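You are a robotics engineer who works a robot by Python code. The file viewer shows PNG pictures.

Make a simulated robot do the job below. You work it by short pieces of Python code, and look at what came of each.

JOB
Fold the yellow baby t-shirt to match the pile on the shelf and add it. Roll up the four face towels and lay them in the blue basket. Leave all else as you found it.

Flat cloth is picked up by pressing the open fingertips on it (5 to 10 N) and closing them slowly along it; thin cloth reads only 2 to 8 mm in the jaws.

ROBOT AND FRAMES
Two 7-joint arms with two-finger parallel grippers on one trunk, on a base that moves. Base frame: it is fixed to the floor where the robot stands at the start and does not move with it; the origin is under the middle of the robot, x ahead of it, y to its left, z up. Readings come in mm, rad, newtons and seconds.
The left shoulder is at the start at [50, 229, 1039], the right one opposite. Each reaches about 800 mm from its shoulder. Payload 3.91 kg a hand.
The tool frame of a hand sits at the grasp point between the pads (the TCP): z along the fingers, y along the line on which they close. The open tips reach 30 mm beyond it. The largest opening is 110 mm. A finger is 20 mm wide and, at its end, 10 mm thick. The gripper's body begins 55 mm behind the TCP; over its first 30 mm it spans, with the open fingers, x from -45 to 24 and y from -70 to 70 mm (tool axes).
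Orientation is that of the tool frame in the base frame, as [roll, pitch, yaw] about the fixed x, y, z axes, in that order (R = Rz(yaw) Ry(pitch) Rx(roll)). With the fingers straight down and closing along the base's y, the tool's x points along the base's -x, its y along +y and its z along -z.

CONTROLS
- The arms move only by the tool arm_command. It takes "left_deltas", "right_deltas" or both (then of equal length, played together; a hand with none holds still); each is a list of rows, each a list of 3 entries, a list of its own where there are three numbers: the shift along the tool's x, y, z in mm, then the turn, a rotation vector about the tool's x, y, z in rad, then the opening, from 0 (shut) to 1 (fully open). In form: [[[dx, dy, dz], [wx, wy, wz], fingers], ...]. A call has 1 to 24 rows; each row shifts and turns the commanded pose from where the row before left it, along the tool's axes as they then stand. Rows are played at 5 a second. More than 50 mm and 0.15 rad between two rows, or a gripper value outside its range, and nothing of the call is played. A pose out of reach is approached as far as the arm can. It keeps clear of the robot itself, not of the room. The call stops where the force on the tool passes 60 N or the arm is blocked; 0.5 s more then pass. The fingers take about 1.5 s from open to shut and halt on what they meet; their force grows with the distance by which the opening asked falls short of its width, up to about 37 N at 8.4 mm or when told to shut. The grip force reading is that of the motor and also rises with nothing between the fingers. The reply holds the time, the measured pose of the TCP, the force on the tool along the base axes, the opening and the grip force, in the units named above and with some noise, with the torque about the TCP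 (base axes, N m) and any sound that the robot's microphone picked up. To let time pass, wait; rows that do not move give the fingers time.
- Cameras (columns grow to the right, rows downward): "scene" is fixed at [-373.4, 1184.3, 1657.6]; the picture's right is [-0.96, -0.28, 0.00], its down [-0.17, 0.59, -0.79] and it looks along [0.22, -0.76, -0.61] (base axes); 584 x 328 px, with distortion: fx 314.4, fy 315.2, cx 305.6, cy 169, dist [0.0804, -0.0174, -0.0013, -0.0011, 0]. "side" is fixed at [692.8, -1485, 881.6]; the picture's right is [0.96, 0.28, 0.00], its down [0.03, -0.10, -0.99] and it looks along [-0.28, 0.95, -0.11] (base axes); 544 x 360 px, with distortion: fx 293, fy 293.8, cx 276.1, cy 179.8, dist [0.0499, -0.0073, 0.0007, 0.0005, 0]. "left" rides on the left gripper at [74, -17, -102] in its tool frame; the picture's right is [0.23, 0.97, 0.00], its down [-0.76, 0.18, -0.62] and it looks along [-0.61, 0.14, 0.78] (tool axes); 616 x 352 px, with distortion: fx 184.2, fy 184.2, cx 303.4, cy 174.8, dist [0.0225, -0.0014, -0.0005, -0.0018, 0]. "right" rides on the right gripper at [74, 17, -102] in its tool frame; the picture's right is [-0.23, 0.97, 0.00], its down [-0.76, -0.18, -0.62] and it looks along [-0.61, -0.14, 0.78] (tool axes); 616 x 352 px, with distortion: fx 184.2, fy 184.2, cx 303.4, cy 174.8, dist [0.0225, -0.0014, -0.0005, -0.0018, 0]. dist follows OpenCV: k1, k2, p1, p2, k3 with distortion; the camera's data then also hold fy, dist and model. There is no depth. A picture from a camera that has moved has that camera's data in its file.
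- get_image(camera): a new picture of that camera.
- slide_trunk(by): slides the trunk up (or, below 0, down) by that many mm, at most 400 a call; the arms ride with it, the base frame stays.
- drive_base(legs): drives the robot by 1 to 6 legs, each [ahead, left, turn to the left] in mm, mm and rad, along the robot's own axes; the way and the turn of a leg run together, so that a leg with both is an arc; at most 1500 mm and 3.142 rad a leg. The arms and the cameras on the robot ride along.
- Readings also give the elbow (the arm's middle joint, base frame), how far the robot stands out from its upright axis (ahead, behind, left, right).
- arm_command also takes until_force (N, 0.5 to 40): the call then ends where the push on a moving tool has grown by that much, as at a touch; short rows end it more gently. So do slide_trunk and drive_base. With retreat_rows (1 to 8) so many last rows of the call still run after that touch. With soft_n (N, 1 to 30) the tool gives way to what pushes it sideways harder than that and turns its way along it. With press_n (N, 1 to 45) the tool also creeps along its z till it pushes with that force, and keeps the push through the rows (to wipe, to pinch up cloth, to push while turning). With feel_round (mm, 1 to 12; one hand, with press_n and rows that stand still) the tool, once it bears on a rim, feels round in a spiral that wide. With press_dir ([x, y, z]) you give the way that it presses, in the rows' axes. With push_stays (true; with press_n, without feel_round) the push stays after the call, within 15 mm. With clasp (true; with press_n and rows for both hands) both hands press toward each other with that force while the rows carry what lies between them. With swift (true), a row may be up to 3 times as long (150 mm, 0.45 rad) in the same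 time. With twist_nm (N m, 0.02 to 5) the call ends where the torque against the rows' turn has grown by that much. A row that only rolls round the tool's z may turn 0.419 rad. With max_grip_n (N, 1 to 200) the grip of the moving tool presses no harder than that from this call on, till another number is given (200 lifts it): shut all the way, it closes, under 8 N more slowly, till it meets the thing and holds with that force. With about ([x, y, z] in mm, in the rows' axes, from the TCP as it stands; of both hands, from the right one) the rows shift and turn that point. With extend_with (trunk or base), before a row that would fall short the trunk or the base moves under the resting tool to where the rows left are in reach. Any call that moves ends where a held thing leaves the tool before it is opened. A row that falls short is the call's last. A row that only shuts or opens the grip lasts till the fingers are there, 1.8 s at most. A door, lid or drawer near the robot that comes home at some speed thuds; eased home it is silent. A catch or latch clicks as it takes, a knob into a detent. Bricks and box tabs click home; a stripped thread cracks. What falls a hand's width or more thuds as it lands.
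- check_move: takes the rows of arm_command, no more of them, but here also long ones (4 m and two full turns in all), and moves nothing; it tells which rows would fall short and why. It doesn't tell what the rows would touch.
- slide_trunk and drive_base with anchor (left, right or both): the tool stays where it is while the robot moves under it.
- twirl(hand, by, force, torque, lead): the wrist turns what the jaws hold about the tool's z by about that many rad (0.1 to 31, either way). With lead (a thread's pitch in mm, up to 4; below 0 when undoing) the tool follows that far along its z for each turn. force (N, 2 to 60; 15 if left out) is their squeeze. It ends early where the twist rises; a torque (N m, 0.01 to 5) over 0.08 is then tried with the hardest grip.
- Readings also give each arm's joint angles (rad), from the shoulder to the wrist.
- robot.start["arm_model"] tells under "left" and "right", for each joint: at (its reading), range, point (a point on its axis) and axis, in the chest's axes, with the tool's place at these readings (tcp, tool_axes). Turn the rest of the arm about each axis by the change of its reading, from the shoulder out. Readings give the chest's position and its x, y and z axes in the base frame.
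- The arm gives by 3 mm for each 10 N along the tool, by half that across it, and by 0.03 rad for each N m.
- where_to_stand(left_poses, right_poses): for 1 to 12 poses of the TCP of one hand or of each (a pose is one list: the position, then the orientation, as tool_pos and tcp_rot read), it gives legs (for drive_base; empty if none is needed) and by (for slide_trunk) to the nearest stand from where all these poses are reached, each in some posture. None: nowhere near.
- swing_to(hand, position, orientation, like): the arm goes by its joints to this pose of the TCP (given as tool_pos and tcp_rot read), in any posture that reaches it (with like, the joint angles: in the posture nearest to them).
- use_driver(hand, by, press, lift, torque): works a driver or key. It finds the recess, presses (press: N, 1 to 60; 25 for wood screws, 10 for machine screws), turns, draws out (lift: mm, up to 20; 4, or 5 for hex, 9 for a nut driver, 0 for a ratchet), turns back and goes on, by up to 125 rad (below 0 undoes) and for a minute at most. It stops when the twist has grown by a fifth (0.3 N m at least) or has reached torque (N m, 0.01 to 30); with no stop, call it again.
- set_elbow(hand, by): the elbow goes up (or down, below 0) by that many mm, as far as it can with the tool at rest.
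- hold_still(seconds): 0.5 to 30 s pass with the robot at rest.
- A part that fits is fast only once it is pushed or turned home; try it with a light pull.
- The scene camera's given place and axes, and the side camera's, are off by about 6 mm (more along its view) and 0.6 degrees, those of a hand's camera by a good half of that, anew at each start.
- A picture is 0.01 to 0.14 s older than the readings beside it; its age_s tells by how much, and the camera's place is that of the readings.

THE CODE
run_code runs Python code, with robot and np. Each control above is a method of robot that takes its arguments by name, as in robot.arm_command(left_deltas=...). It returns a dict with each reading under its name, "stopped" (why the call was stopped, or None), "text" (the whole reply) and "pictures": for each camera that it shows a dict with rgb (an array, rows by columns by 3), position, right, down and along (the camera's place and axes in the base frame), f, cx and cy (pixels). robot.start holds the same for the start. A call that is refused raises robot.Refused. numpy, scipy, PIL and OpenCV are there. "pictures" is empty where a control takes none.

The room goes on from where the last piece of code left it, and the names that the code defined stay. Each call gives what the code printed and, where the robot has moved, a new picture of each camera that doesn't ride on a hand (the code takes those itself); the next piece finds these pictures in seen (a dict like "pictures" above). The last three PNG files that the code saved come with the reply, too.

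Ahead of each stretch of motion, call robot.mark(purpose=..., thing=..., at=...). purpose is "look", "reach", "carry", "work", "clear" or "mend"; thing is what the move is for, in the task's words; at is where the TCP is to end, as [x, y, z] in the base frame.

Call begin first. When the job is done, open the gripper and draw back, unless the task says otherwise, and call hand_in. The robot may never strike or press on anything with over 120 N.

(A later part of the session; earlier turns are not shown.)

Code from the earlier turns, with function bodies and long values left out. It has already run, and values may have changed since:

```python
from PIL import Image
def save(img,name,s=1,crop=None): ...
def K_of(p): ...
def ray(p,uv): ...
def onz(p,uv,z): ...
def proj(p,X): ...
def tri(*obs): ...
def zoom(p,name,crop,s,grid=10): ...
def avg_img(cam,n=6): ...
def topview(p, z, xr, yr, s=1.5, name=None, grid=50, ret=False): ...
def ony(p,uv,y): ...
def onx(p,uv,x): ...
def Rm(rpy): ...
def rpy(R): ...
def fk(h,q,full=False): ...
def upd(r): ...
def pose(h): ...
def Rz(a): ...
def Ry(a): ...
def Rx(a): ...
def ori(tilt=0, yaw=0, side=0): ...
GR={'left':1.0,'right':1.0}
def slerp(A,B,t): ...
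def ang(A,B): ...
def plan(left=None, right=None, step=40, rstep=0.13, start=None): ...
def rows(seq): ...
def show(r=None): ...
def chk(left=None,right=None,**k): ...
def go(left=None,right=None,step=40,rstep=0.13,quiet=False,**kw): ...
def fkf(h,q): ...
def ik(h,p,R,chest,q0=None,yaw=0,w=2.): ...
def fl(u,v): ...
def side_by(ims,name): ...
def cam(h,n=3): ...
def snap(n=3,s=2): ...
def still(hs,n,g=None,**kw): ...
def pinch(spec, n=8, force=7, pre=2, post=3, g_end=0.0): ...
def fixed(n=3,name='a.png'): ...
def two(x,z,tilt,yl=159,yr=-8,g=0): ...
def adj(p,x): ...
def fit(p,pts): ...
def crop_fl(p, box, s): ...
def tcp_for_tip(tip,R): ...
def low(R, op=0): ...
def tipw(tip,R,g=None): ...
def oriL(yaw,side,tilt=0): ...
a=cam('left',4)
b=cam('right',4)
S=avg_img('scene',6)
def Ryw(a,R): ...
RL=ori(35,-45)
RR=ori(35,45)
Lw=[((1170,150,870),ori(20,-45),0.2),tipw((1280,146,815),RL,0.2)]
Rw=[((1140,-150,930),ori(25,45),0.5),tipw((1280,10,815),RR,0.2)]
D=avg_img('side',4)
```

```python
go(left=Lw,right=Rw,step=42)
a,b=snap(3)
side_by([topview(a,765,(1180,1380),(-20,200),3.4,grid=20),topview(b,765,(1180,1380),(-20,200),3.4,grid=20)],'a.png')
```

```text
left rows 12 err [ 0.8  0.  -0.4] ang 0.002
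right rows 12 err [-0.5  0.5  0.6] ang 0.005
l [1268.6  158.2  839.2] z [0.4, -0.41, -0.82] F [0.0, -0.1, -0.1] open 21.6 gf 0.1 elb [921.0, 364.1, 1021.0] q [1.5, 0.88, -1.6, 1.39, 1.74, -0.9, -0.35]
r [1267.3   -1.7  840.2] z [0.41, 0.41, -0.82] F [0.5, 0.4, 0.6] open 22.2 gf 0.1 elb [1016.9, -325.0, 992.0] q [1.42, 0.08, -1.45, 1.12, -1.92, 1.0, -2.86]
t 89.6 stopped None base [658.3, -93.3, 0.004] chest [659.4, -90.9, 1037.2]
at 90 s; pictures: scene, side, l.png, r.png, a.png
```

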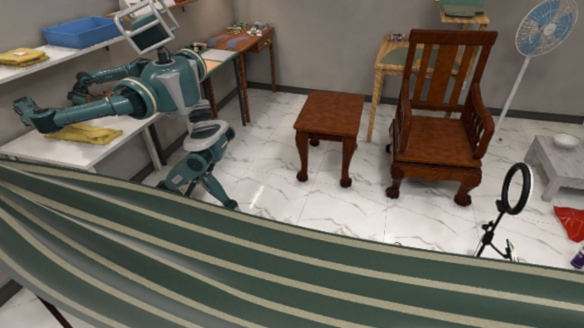

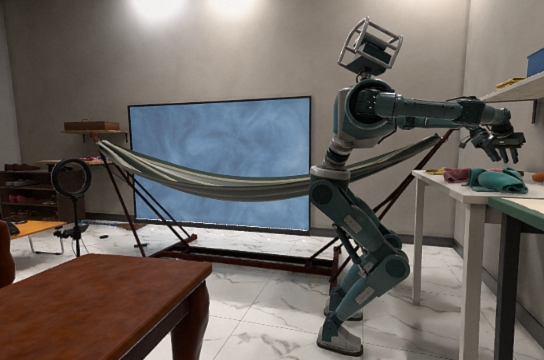

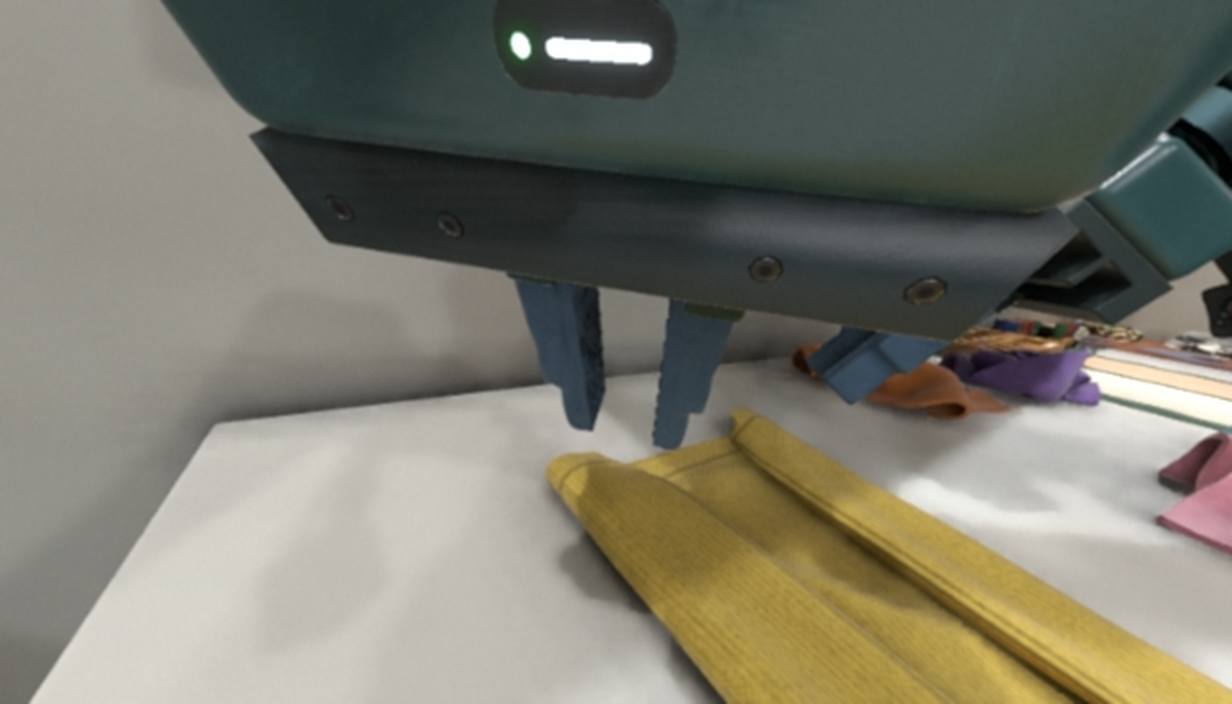

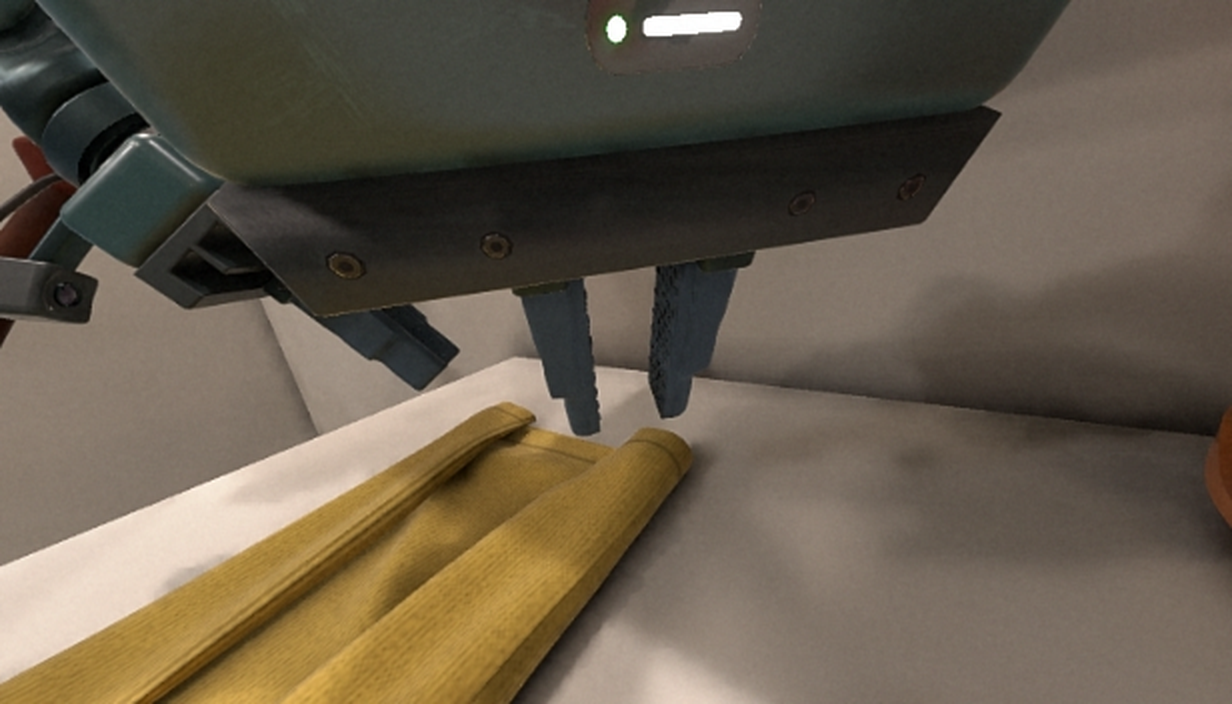

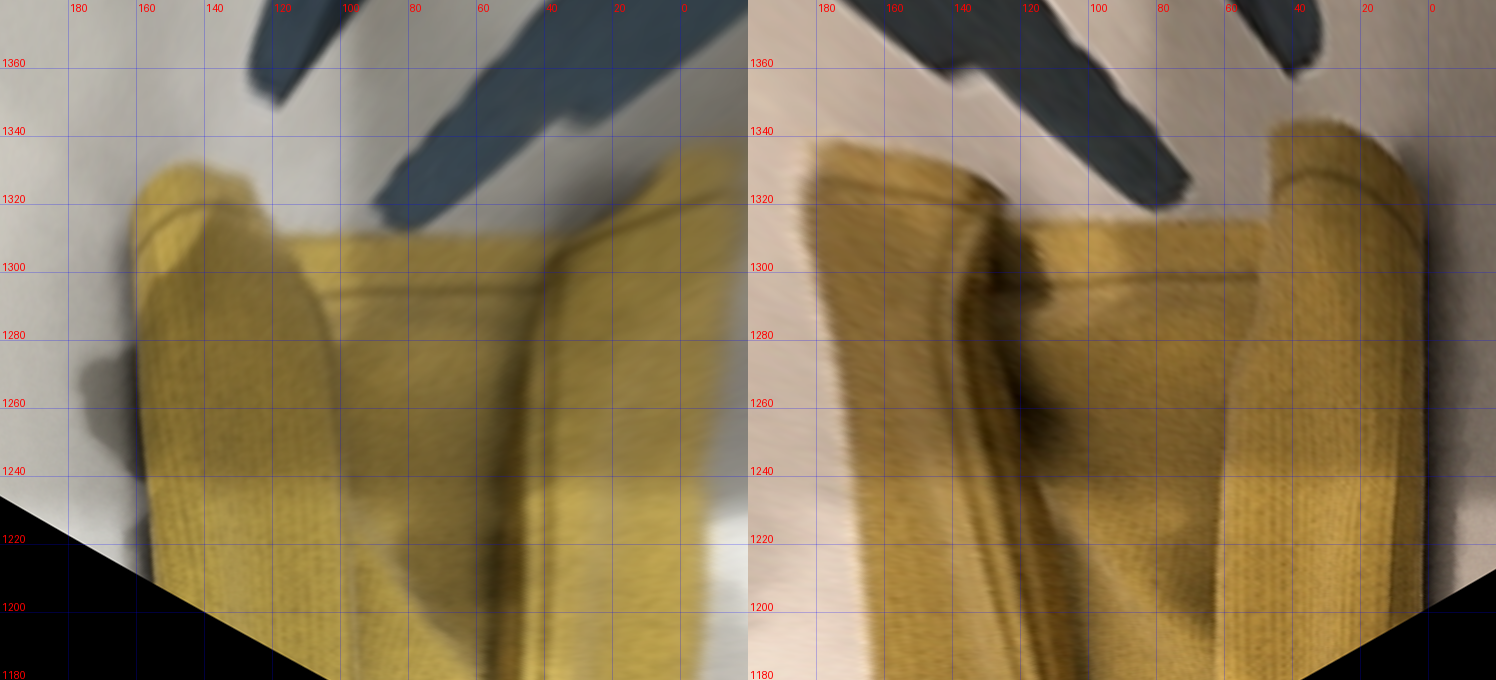

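```python
Lw=[tipw((1298,139,790),RL,0.22),tipw((1300,137,769),RL,0.22)];Rw=[tipw((1301,24,790),RR,0.22),tipw((1303,26,769),RR,0.22)]
chk(left=Lw,right=Rw)
def pinch(spec,n=8,force=7,pre=2,post=3,g_end=0.0,down=True):
    d={}
    for h,sy in spec.items():
        g0=GR[h]
        d[h+'_deltas']=[[[0,0,0],[0,0,0],g0]]*pre+[[[0,sy/n,0],[0,0,0],float(g)] for g in np.linspace(g0,g_end,n+1)[1:]]+[[[0,0,0],[0,0,0],g_end]]*post
        GR[h]=g_end
    pd=(pose(next(iter(spec)))[1].T@np.array([0,0,-1.])).round(3).tolist()
    r=upd(robot.arm_command(**d,press_n=force,**({'press_dir':pd} if down else {})));show();return r
robot.mark(purpose='work',thing='hem of the yellow baby t-shirt',at=[1288,149,788])
go(left=Lw,right=Rw,step=[18,8],quiet=True)
r=pinch({'left':0,'right':0},n=6,force=8,pre=6,post=5)
a,b=snap(2)
```

```text
every row is in reach
l [1288.5  149.4  790.8] z [0.41, -0.41, -0.81] F [-0.4, -0.3, 2.8] open 5.1 gf 3.4 elb [937.9, 343.9, 995.0] q [1.39, 0.79, -1.58, 1.26, 1.73, -0.82, -0.42]
r [1291.4   14.7  790.1] z [0.41, 0.41, -0.81] F [0.6, 0.1, 2.8] open 4.6 gf 0.1 elb [1011.1, -285.0, 969.0] q [1.34, -0.05, -1.47, 0.85, -1.9, 0.88, -3.0]
t 95.3 stopped stopped in row 11 (left hand): the held thing left the tool; the commanded pose is now the measured one base [658.3, -93.3, 0.004] chest [658.9, -91.1, 1037.0]
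at 95 s; pictures: scene, side, l.png, r.png
```

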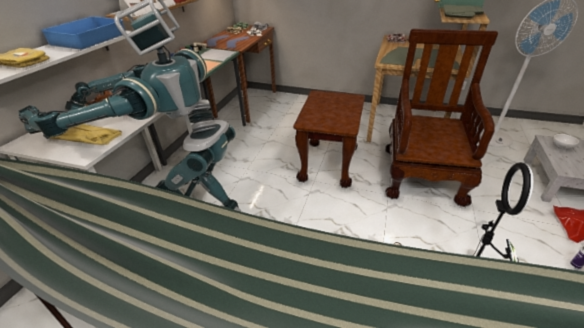

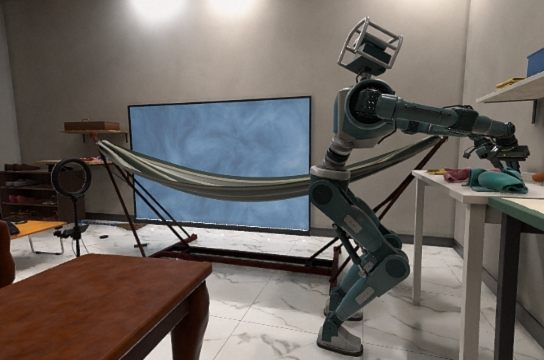

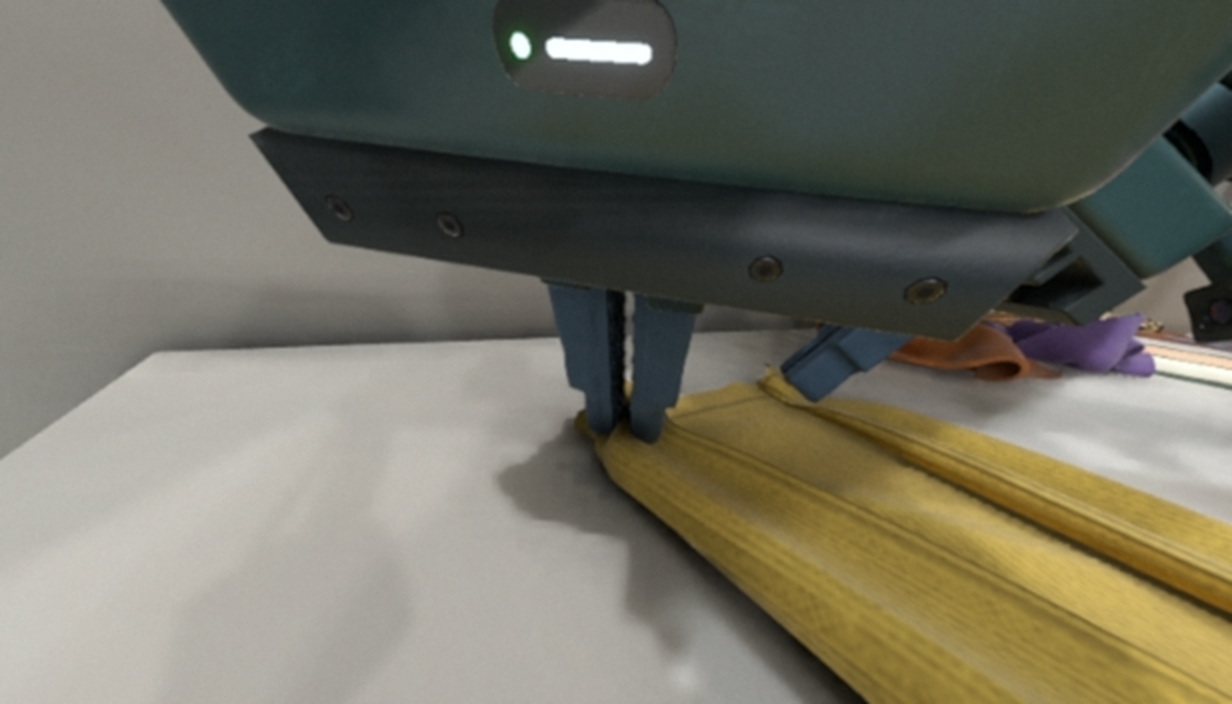

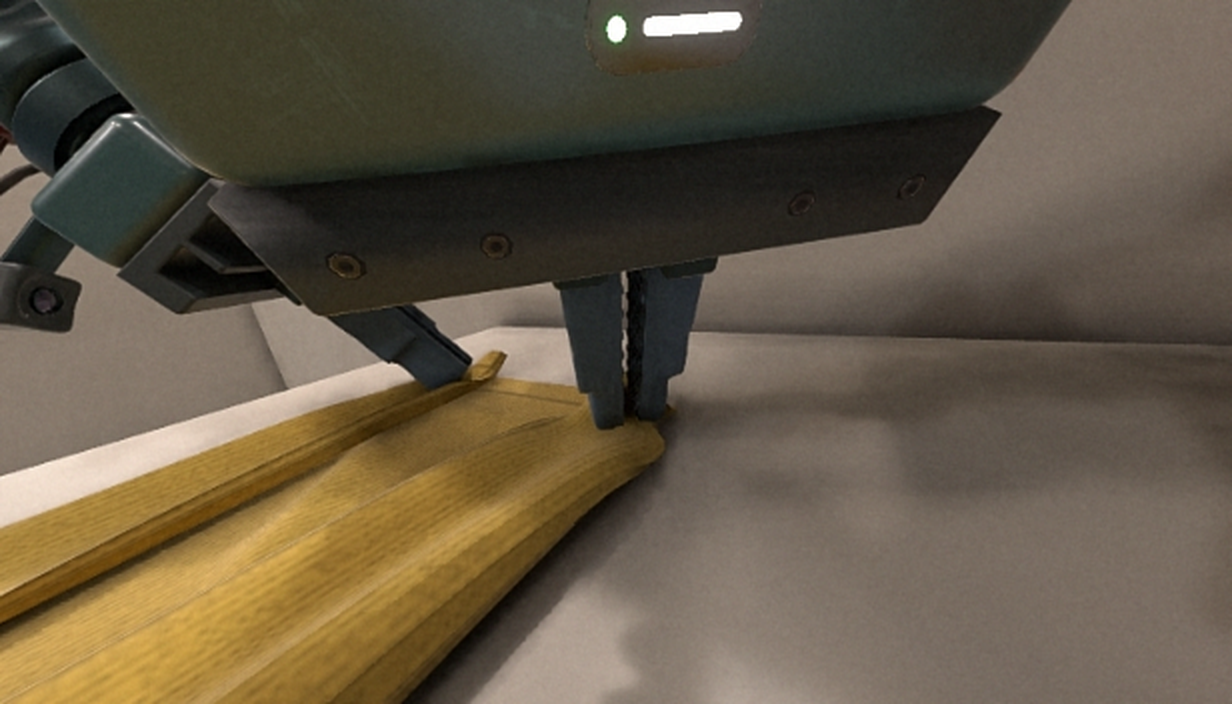

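```python
a,b=snap(8)
side_by([crop_fl(a,(540,340,720,500),8),crop_fl(b,(540,330,720,490),8)],'a.png')
side_by([crop_fl(a,(720,320,900,460),8),crop_fl(b,(360,300,540,440),8)],'b.png')
print(r['text'][-300:])
```

```text
, -93.3, 0.004]
stands out: [660.0, 300.0, 490.0, 300.0]
chest position: [658.9, -91.1, 1037.0]
chest axes: [[1.0, 0.0015, 0.0007], [-0.0015, 1.0, 0.0002], [-0.0007, -0.0002, 1.0]]
stops so far: 1
stopped in row 11 (left hand): the held thing left the tool; the commanded pose is now the measured one
at 95 s; pictures: r.png, a.png, b.png
```

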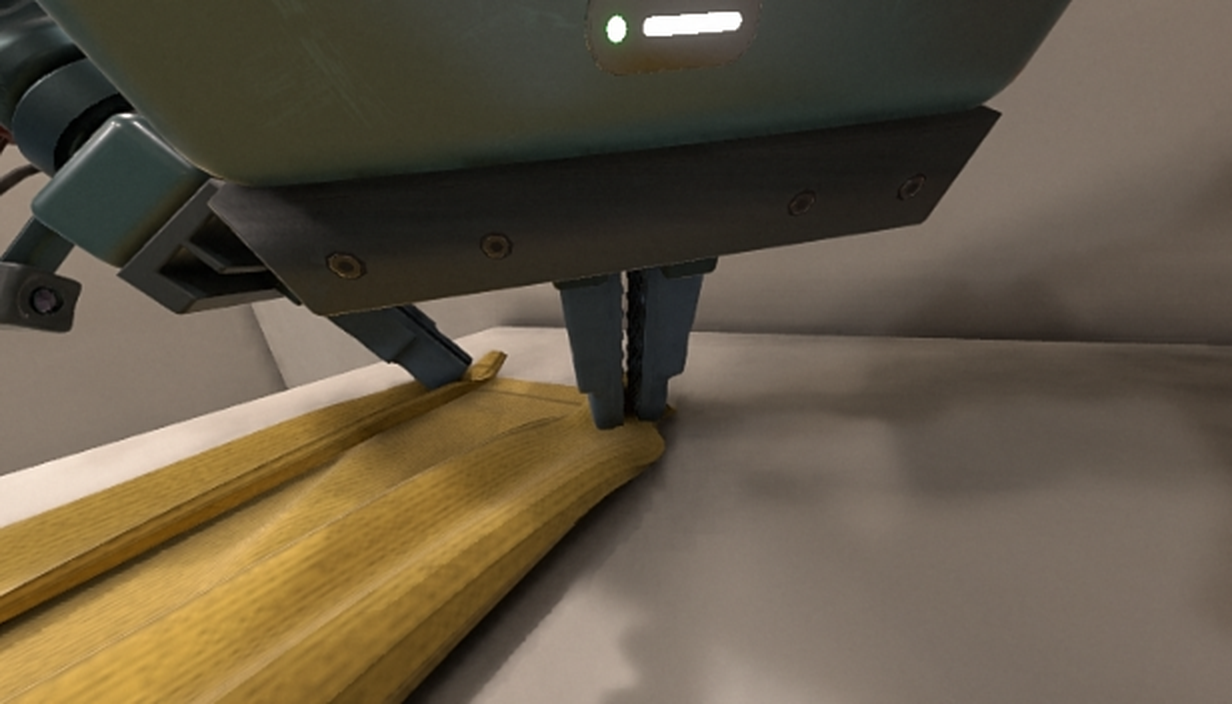

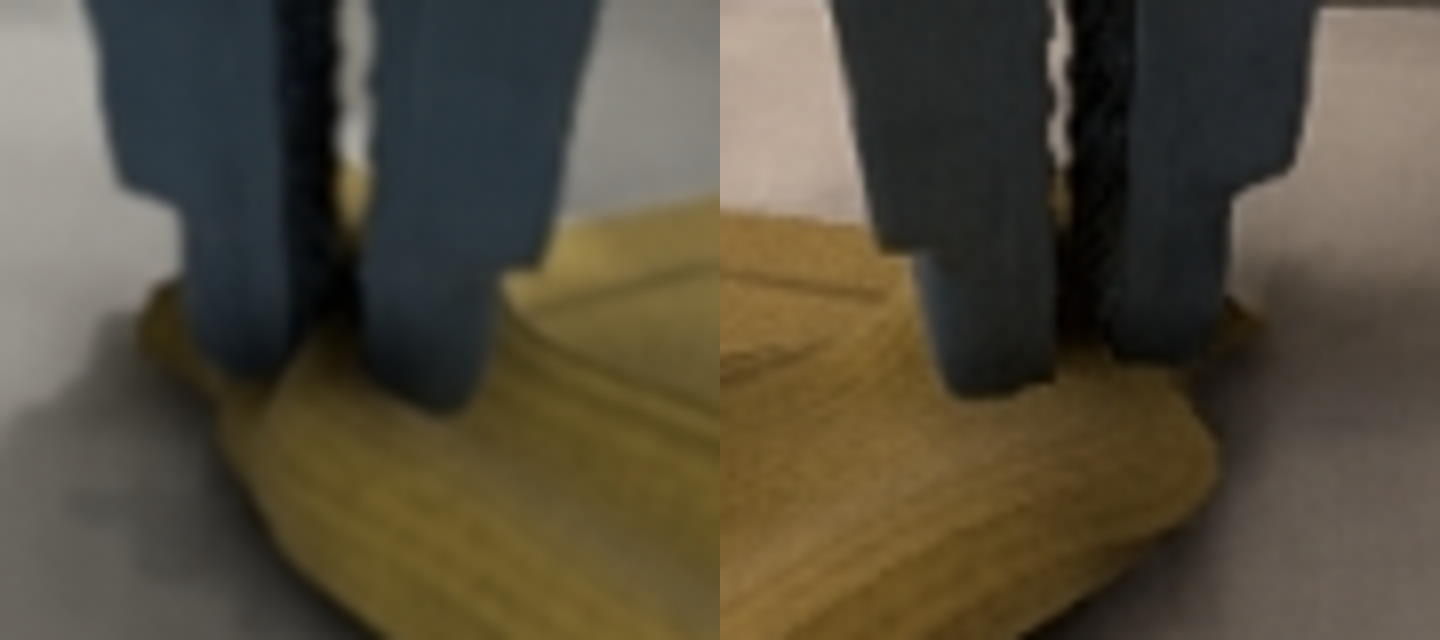

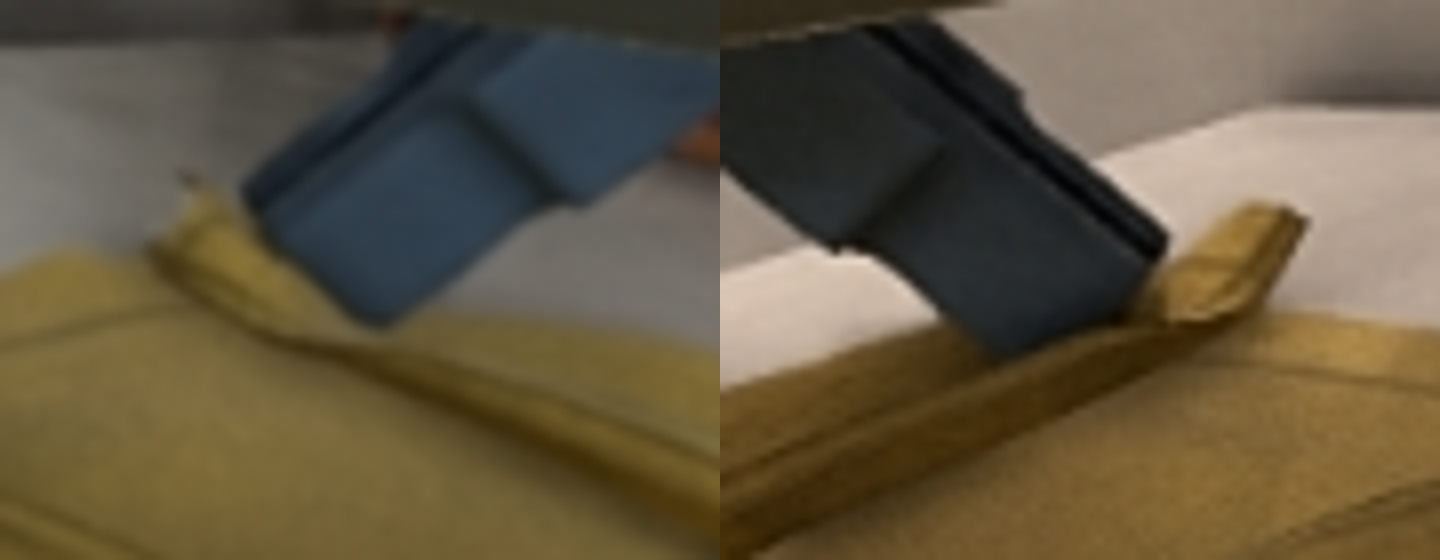

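```python
robot.mark(purpose='mend',thing='hem of the yellow baby t-shirt',at=[1284,148,788])
GR['left']=GR['right']=0.05
Lw=[tipw((1298,137,784),RL,0.05),tipw((1296,135,790),RL,0.4),tipw((1296,135,790),RL,0.4),tipw((1296,135,770),RL,0.4)]
Rw=[tipw((1301,26,784),RR,0.05),tipw((1299,27,790),RR,0.4),tipw((1299,27,790),RR,0.4),tipw((1299,27,770),RR,0.4)]
go(left=Lw,right=Rw,step=[10,3,1,7],quiet=True)
pd=(RL.T@np.array([0,0,-1.])).round(3).tolist()
r=still(['left','right'],7,press_n=9,press_dir=pd);show()
a,b=snap(2)
```

```text
l [1284.7  147.   789.2] z [0.41, -0.41, -0.81] F [0.0, -0.3, 8.7] open 44.0 gf 0.0 elb [936.1, 345.0, 993.1] q [1.38, 0.79, -1.56, 1.27, 1.72, -0.83, -0.41]
r [1286.9   14.7  789.2] z [0.4, 0.41, -0.82] F [1.4, -0.3, 8.1] open 43.8 gf 0.0 elb [1011.0, -286.1, 969.0] q [1.34, -0.04, -1.48, 0.86, -1.89, 0.89, -2.99]
t 99.3 stopped None base [658.4, -93.3, 0.004] chest [658.2, -91.2, 1037.2]
at 99 s; pictures: scene, side, l.png, r.png
```

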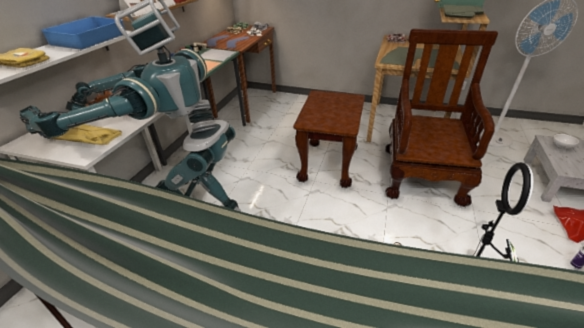

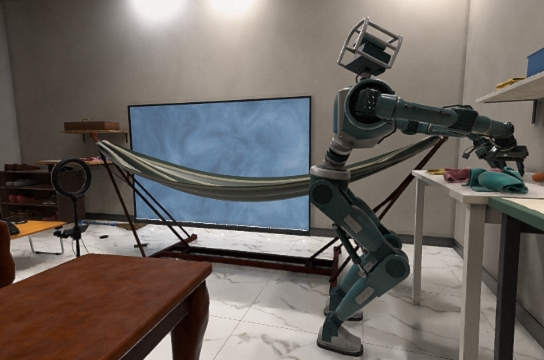

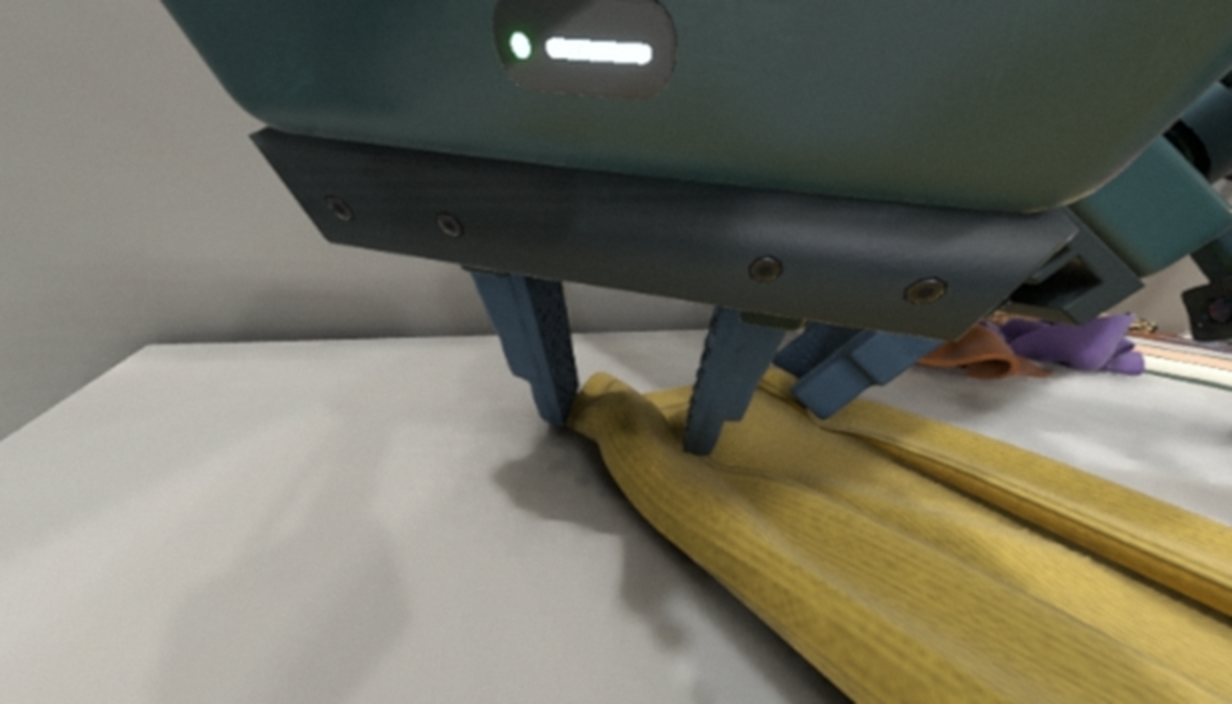

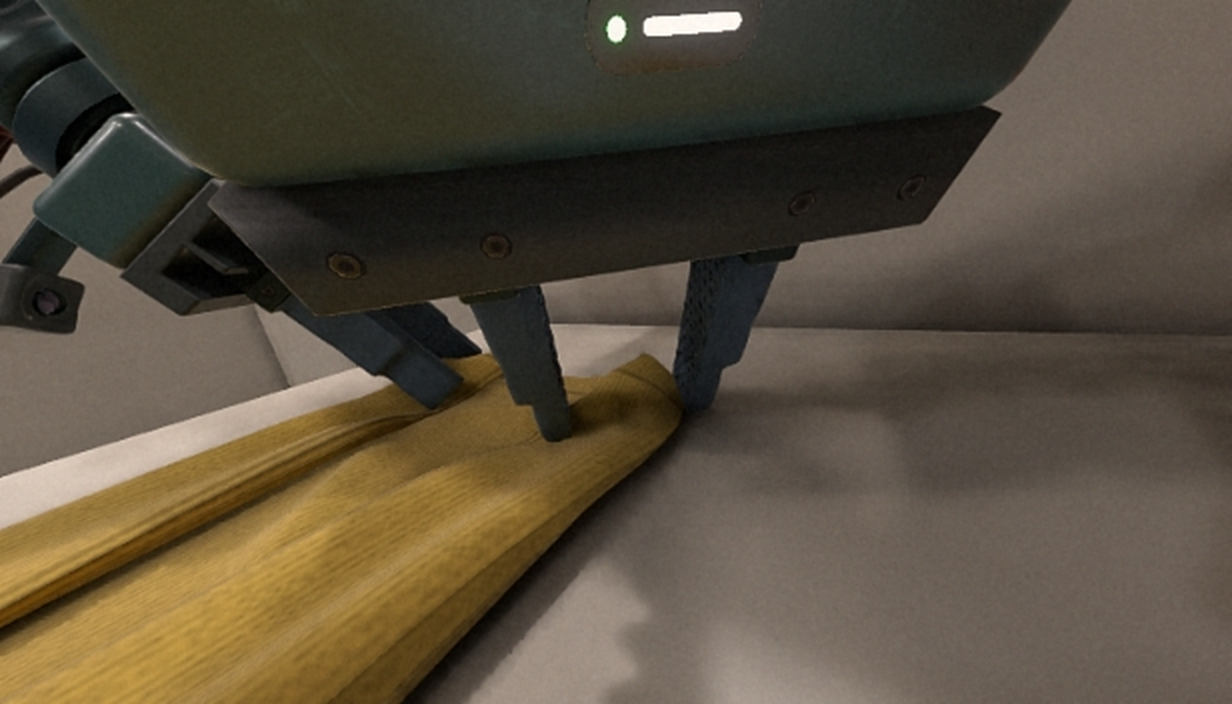

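```python
robot.mark(purpose='work',thing='hem of the yellow baby t-shirt',at=[1284,147,789])
r=pinch({'left':0,'right':0},n=8,force=8,pre=0,post=5)
a,b=snap(3)
side_by([crop_fl(a,(540,340,720,500),8),crop_fl(b,(540,330,720,490),8)],'a.png')
```

```text
l [1283.8  144.9  789.4] z [0.41, -0.41, -0.82] F [-1.7, -2.5, 8.4] open 7.0 gf 4.8 elb [937.3, 345.0, 992.1] q [1.38, 0.79, -1.56, 1.28, 1.7, -0.83, -0.4]
r [1285.9   16.4  789.1] z [0.4, 0.41, -0.82] F [0.6, 2.5, 7.2] open 6.6 gf 5.4 elb [1011.0, -286.1, 969.0] q [1.34, -0.04, -1.48, 0.86, -1.89, 0.89, -2.99]
t 108.2 stopped None base [658.4, -93.3, 0.004] chest [658.1, -91.1, 1037.2]
at 108 s; pictures: scene, side, l.png, r.png, a.png
```

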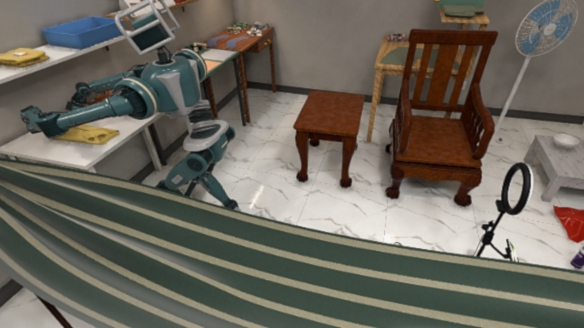

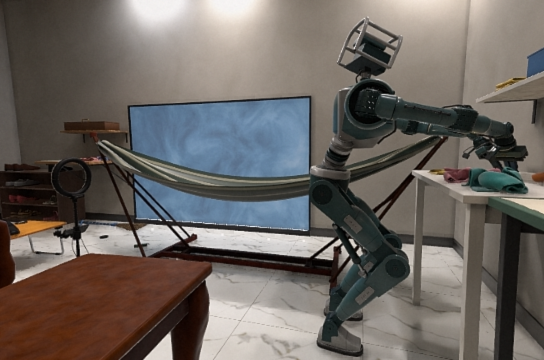

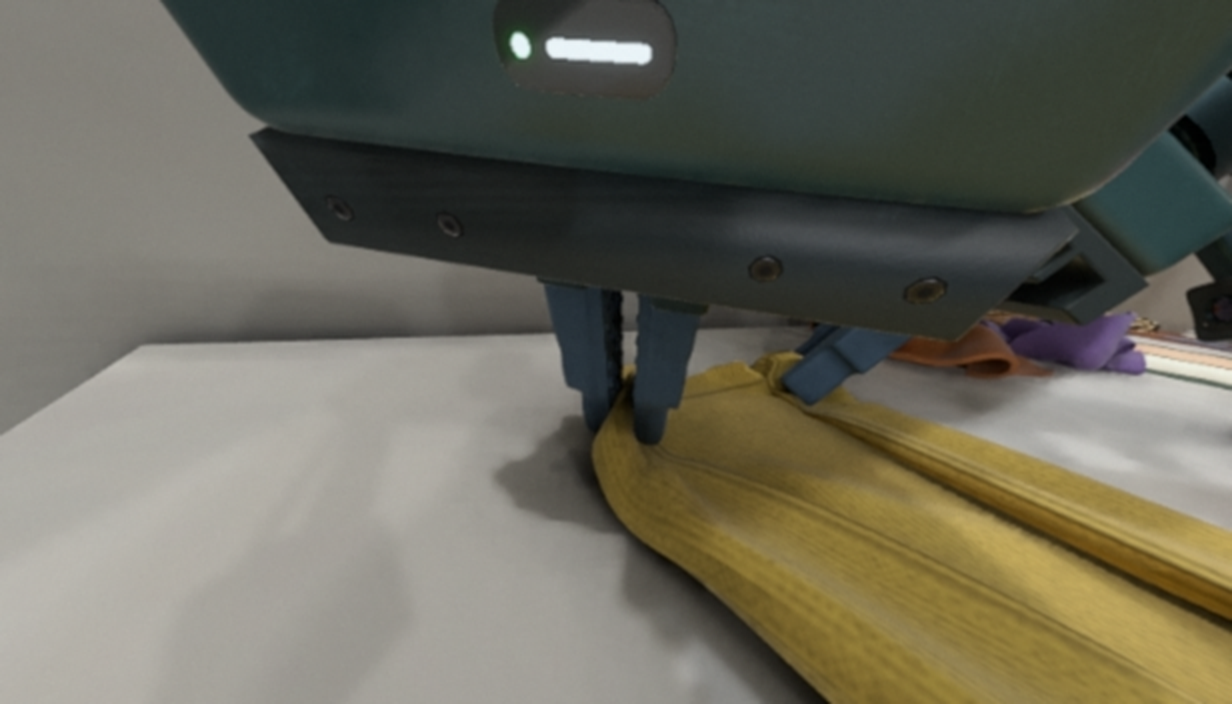

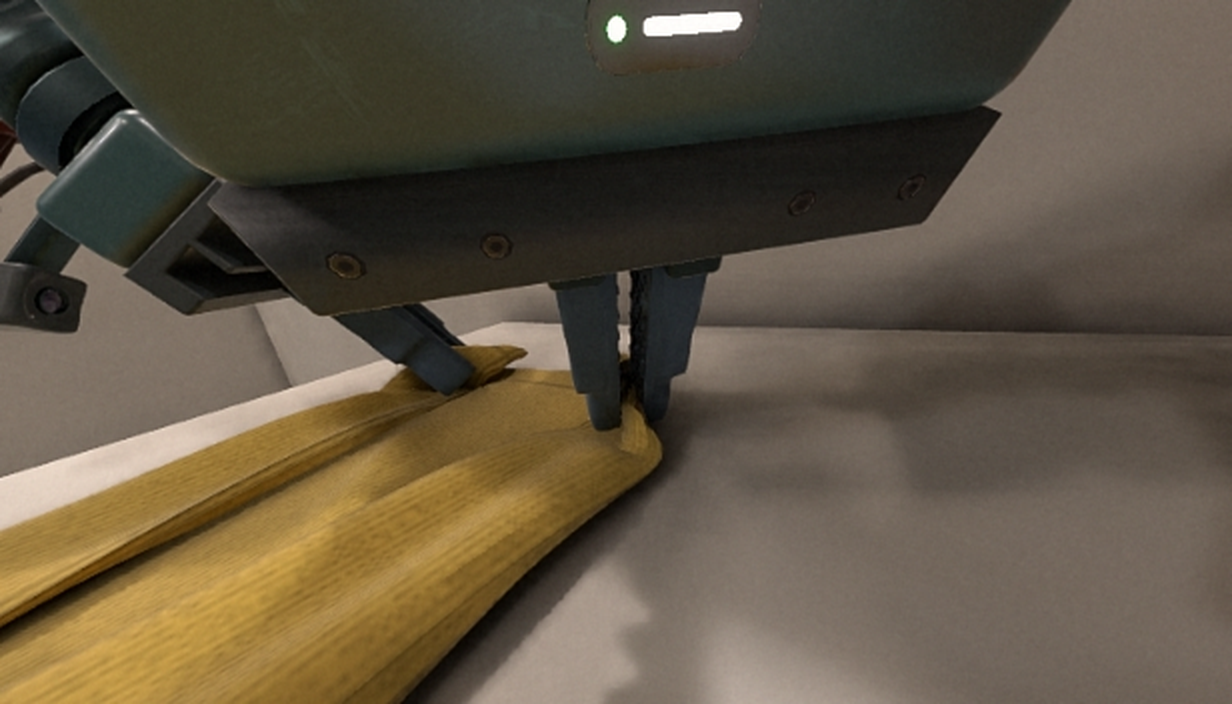

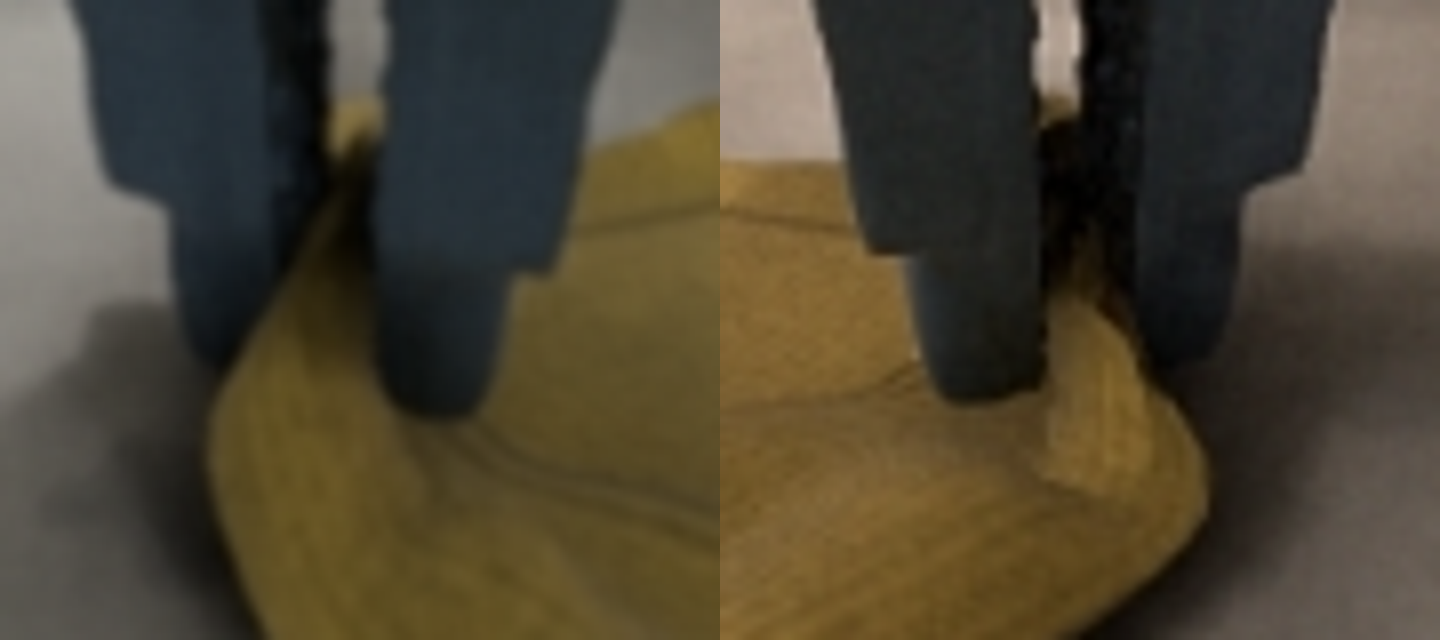

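```python
robot.mark(purpose='work',thing='hem of the yellow baby t-shirt',at=[1035,134,825])
tl=pose('left')[0]+30*pose('left')[1][:,2];tr=pose('right')[0]+30*pose('right')[1][:,2];print(tl,tr)
path=[(1295,771,0),(1285,800,.08),(1255,840,.25),(1200,868,.45),(1140,872,.65),(1090,848,.85),(1054,812,1)]
Lw=[tipw((x,tl[1]-11*s,z),Ryw(18*s,RL),0) for x,z,s in path];Rw=[tipw((x+2,tr[1]-11*s,z),Ryw(18*s,RR),0) for x,z,s in path]
chk(left=Lw,right=Rw)
go(left=Lw[:1],right=Rw[:1],step=2)
```

```text
[1296.1  132.6  764.9] [1298.    28.8  764.6]
every row is in reach
left rows 4 err [-0.   1.9 -5. ] ang 0.004
right rows 4 err [ 1.  -1.4 -5.3] ang 0.009
l [1282.8  146.7  790.6] z [0.41, -0.4, -0.82] F [0.6, -1.8, 1.7] open 6.6 gf 3.6 elb [936.0, 346.1, 993.9] q [1.38, 0.8, -1.56, 1.29, 1.7, -0.84, -0.39]
r [1285.8   15.2  790.3] z [0.41, 0.4, -0.82] F [0.5, 1.7, 1.5] open 6.4 gf 4.4 elb [1011.9, -287.1, 971.9] q [1.35, -0.04, -1.49, 0.88, -1.91, 0.9, -2.96]
t 109.3 stopped None base [658.4, -93.3, 0.004] chest [659.3, -91.0, 1037.1]
at 109 s; pictures: scene, side
```

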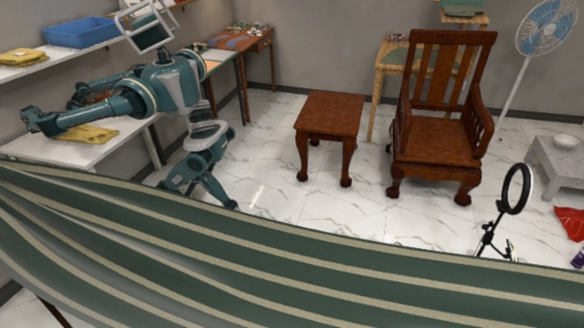

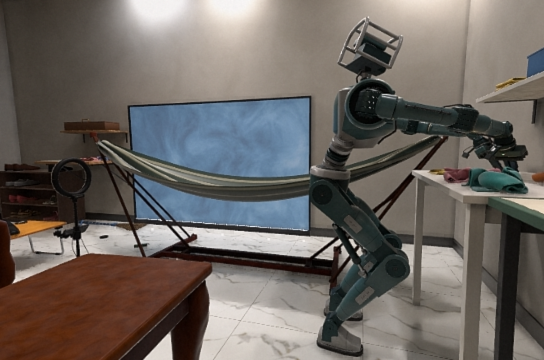

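```python
go(left=Lw[:1]*2,right=Rw[:1]*2,step=2)
```

```text
left rows 4 err [ 0.8  0.6 -0.2] ang 0.004
right rows 4 err [ 0.5 -0.2  0.7] ang 0.011
l [1283.6  145.4  795.4] z [0.4, -0.41, -0.82] F [-0.2, -0.6, 0.5] open 4.6 gf 37.2 elb [937.0, 345.9, 995.0] q [1.39, 0.79, -1.55, 1.28, 1.7, -0.85, -0.39]
r [1285.3   16.4  796.3] z [0.4, 0.4, -0.82] F [0.3, 0.6, 0.5] open 6.4 gf 4.4 elb [1012.0, -285.1, 975.0] q [1.36, -0.05, -1.48, 0.87, -1.89, 0.92, -2.98]
t 110.2 stopped None base [658.3, -93.3, 0.004] chest [659.4, -91.0, 1037.2]
at 110 s; pictures: scene, side
```

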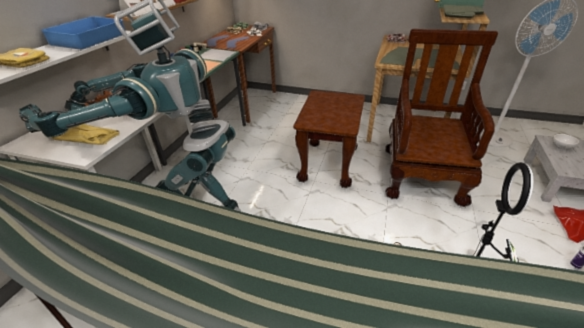

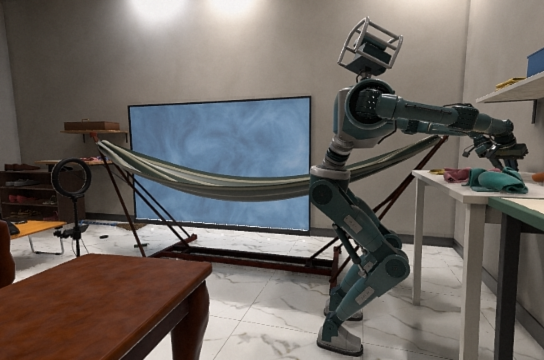

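```python
go(left=Lw[1:],right=Rw[1:],step=18)
a,b=snap(2);S,D=fixed()
```

```text
left rows 20 err [ 0.1 -0.9  0.6] ang 0.007
right rows 20 err [-0.2 -0.3 -0.8] ang 0.008
l [1034.9  132.9  832.2] z [0.63, -0.41, -0.66] F [0.4, -0.4, 0.4] open 4.6 gf 36.6 elb [742.2, 447.1, 1025.1] q [1.28, 1.52, -1.65, 2.49, 0.7, -0.64, 0.48]
r [1036.6    5.3  830.8] z [0.64, 0.41, -0.65] F [1.0, 0.4, 0.4] open 6.2 gf 4.1 elb [1012.0, -356.1, 976.9] q [1.39, 0.18, -1.72, 2.13, -2.68, 1.4, -1.92]
t 114.9 stopped None base [658.4, -93.3, 0.004] chest [659.4, -91.0, 1036.6]
at 115 s; pictures: scene, side, l.png, r.png, a.png
```

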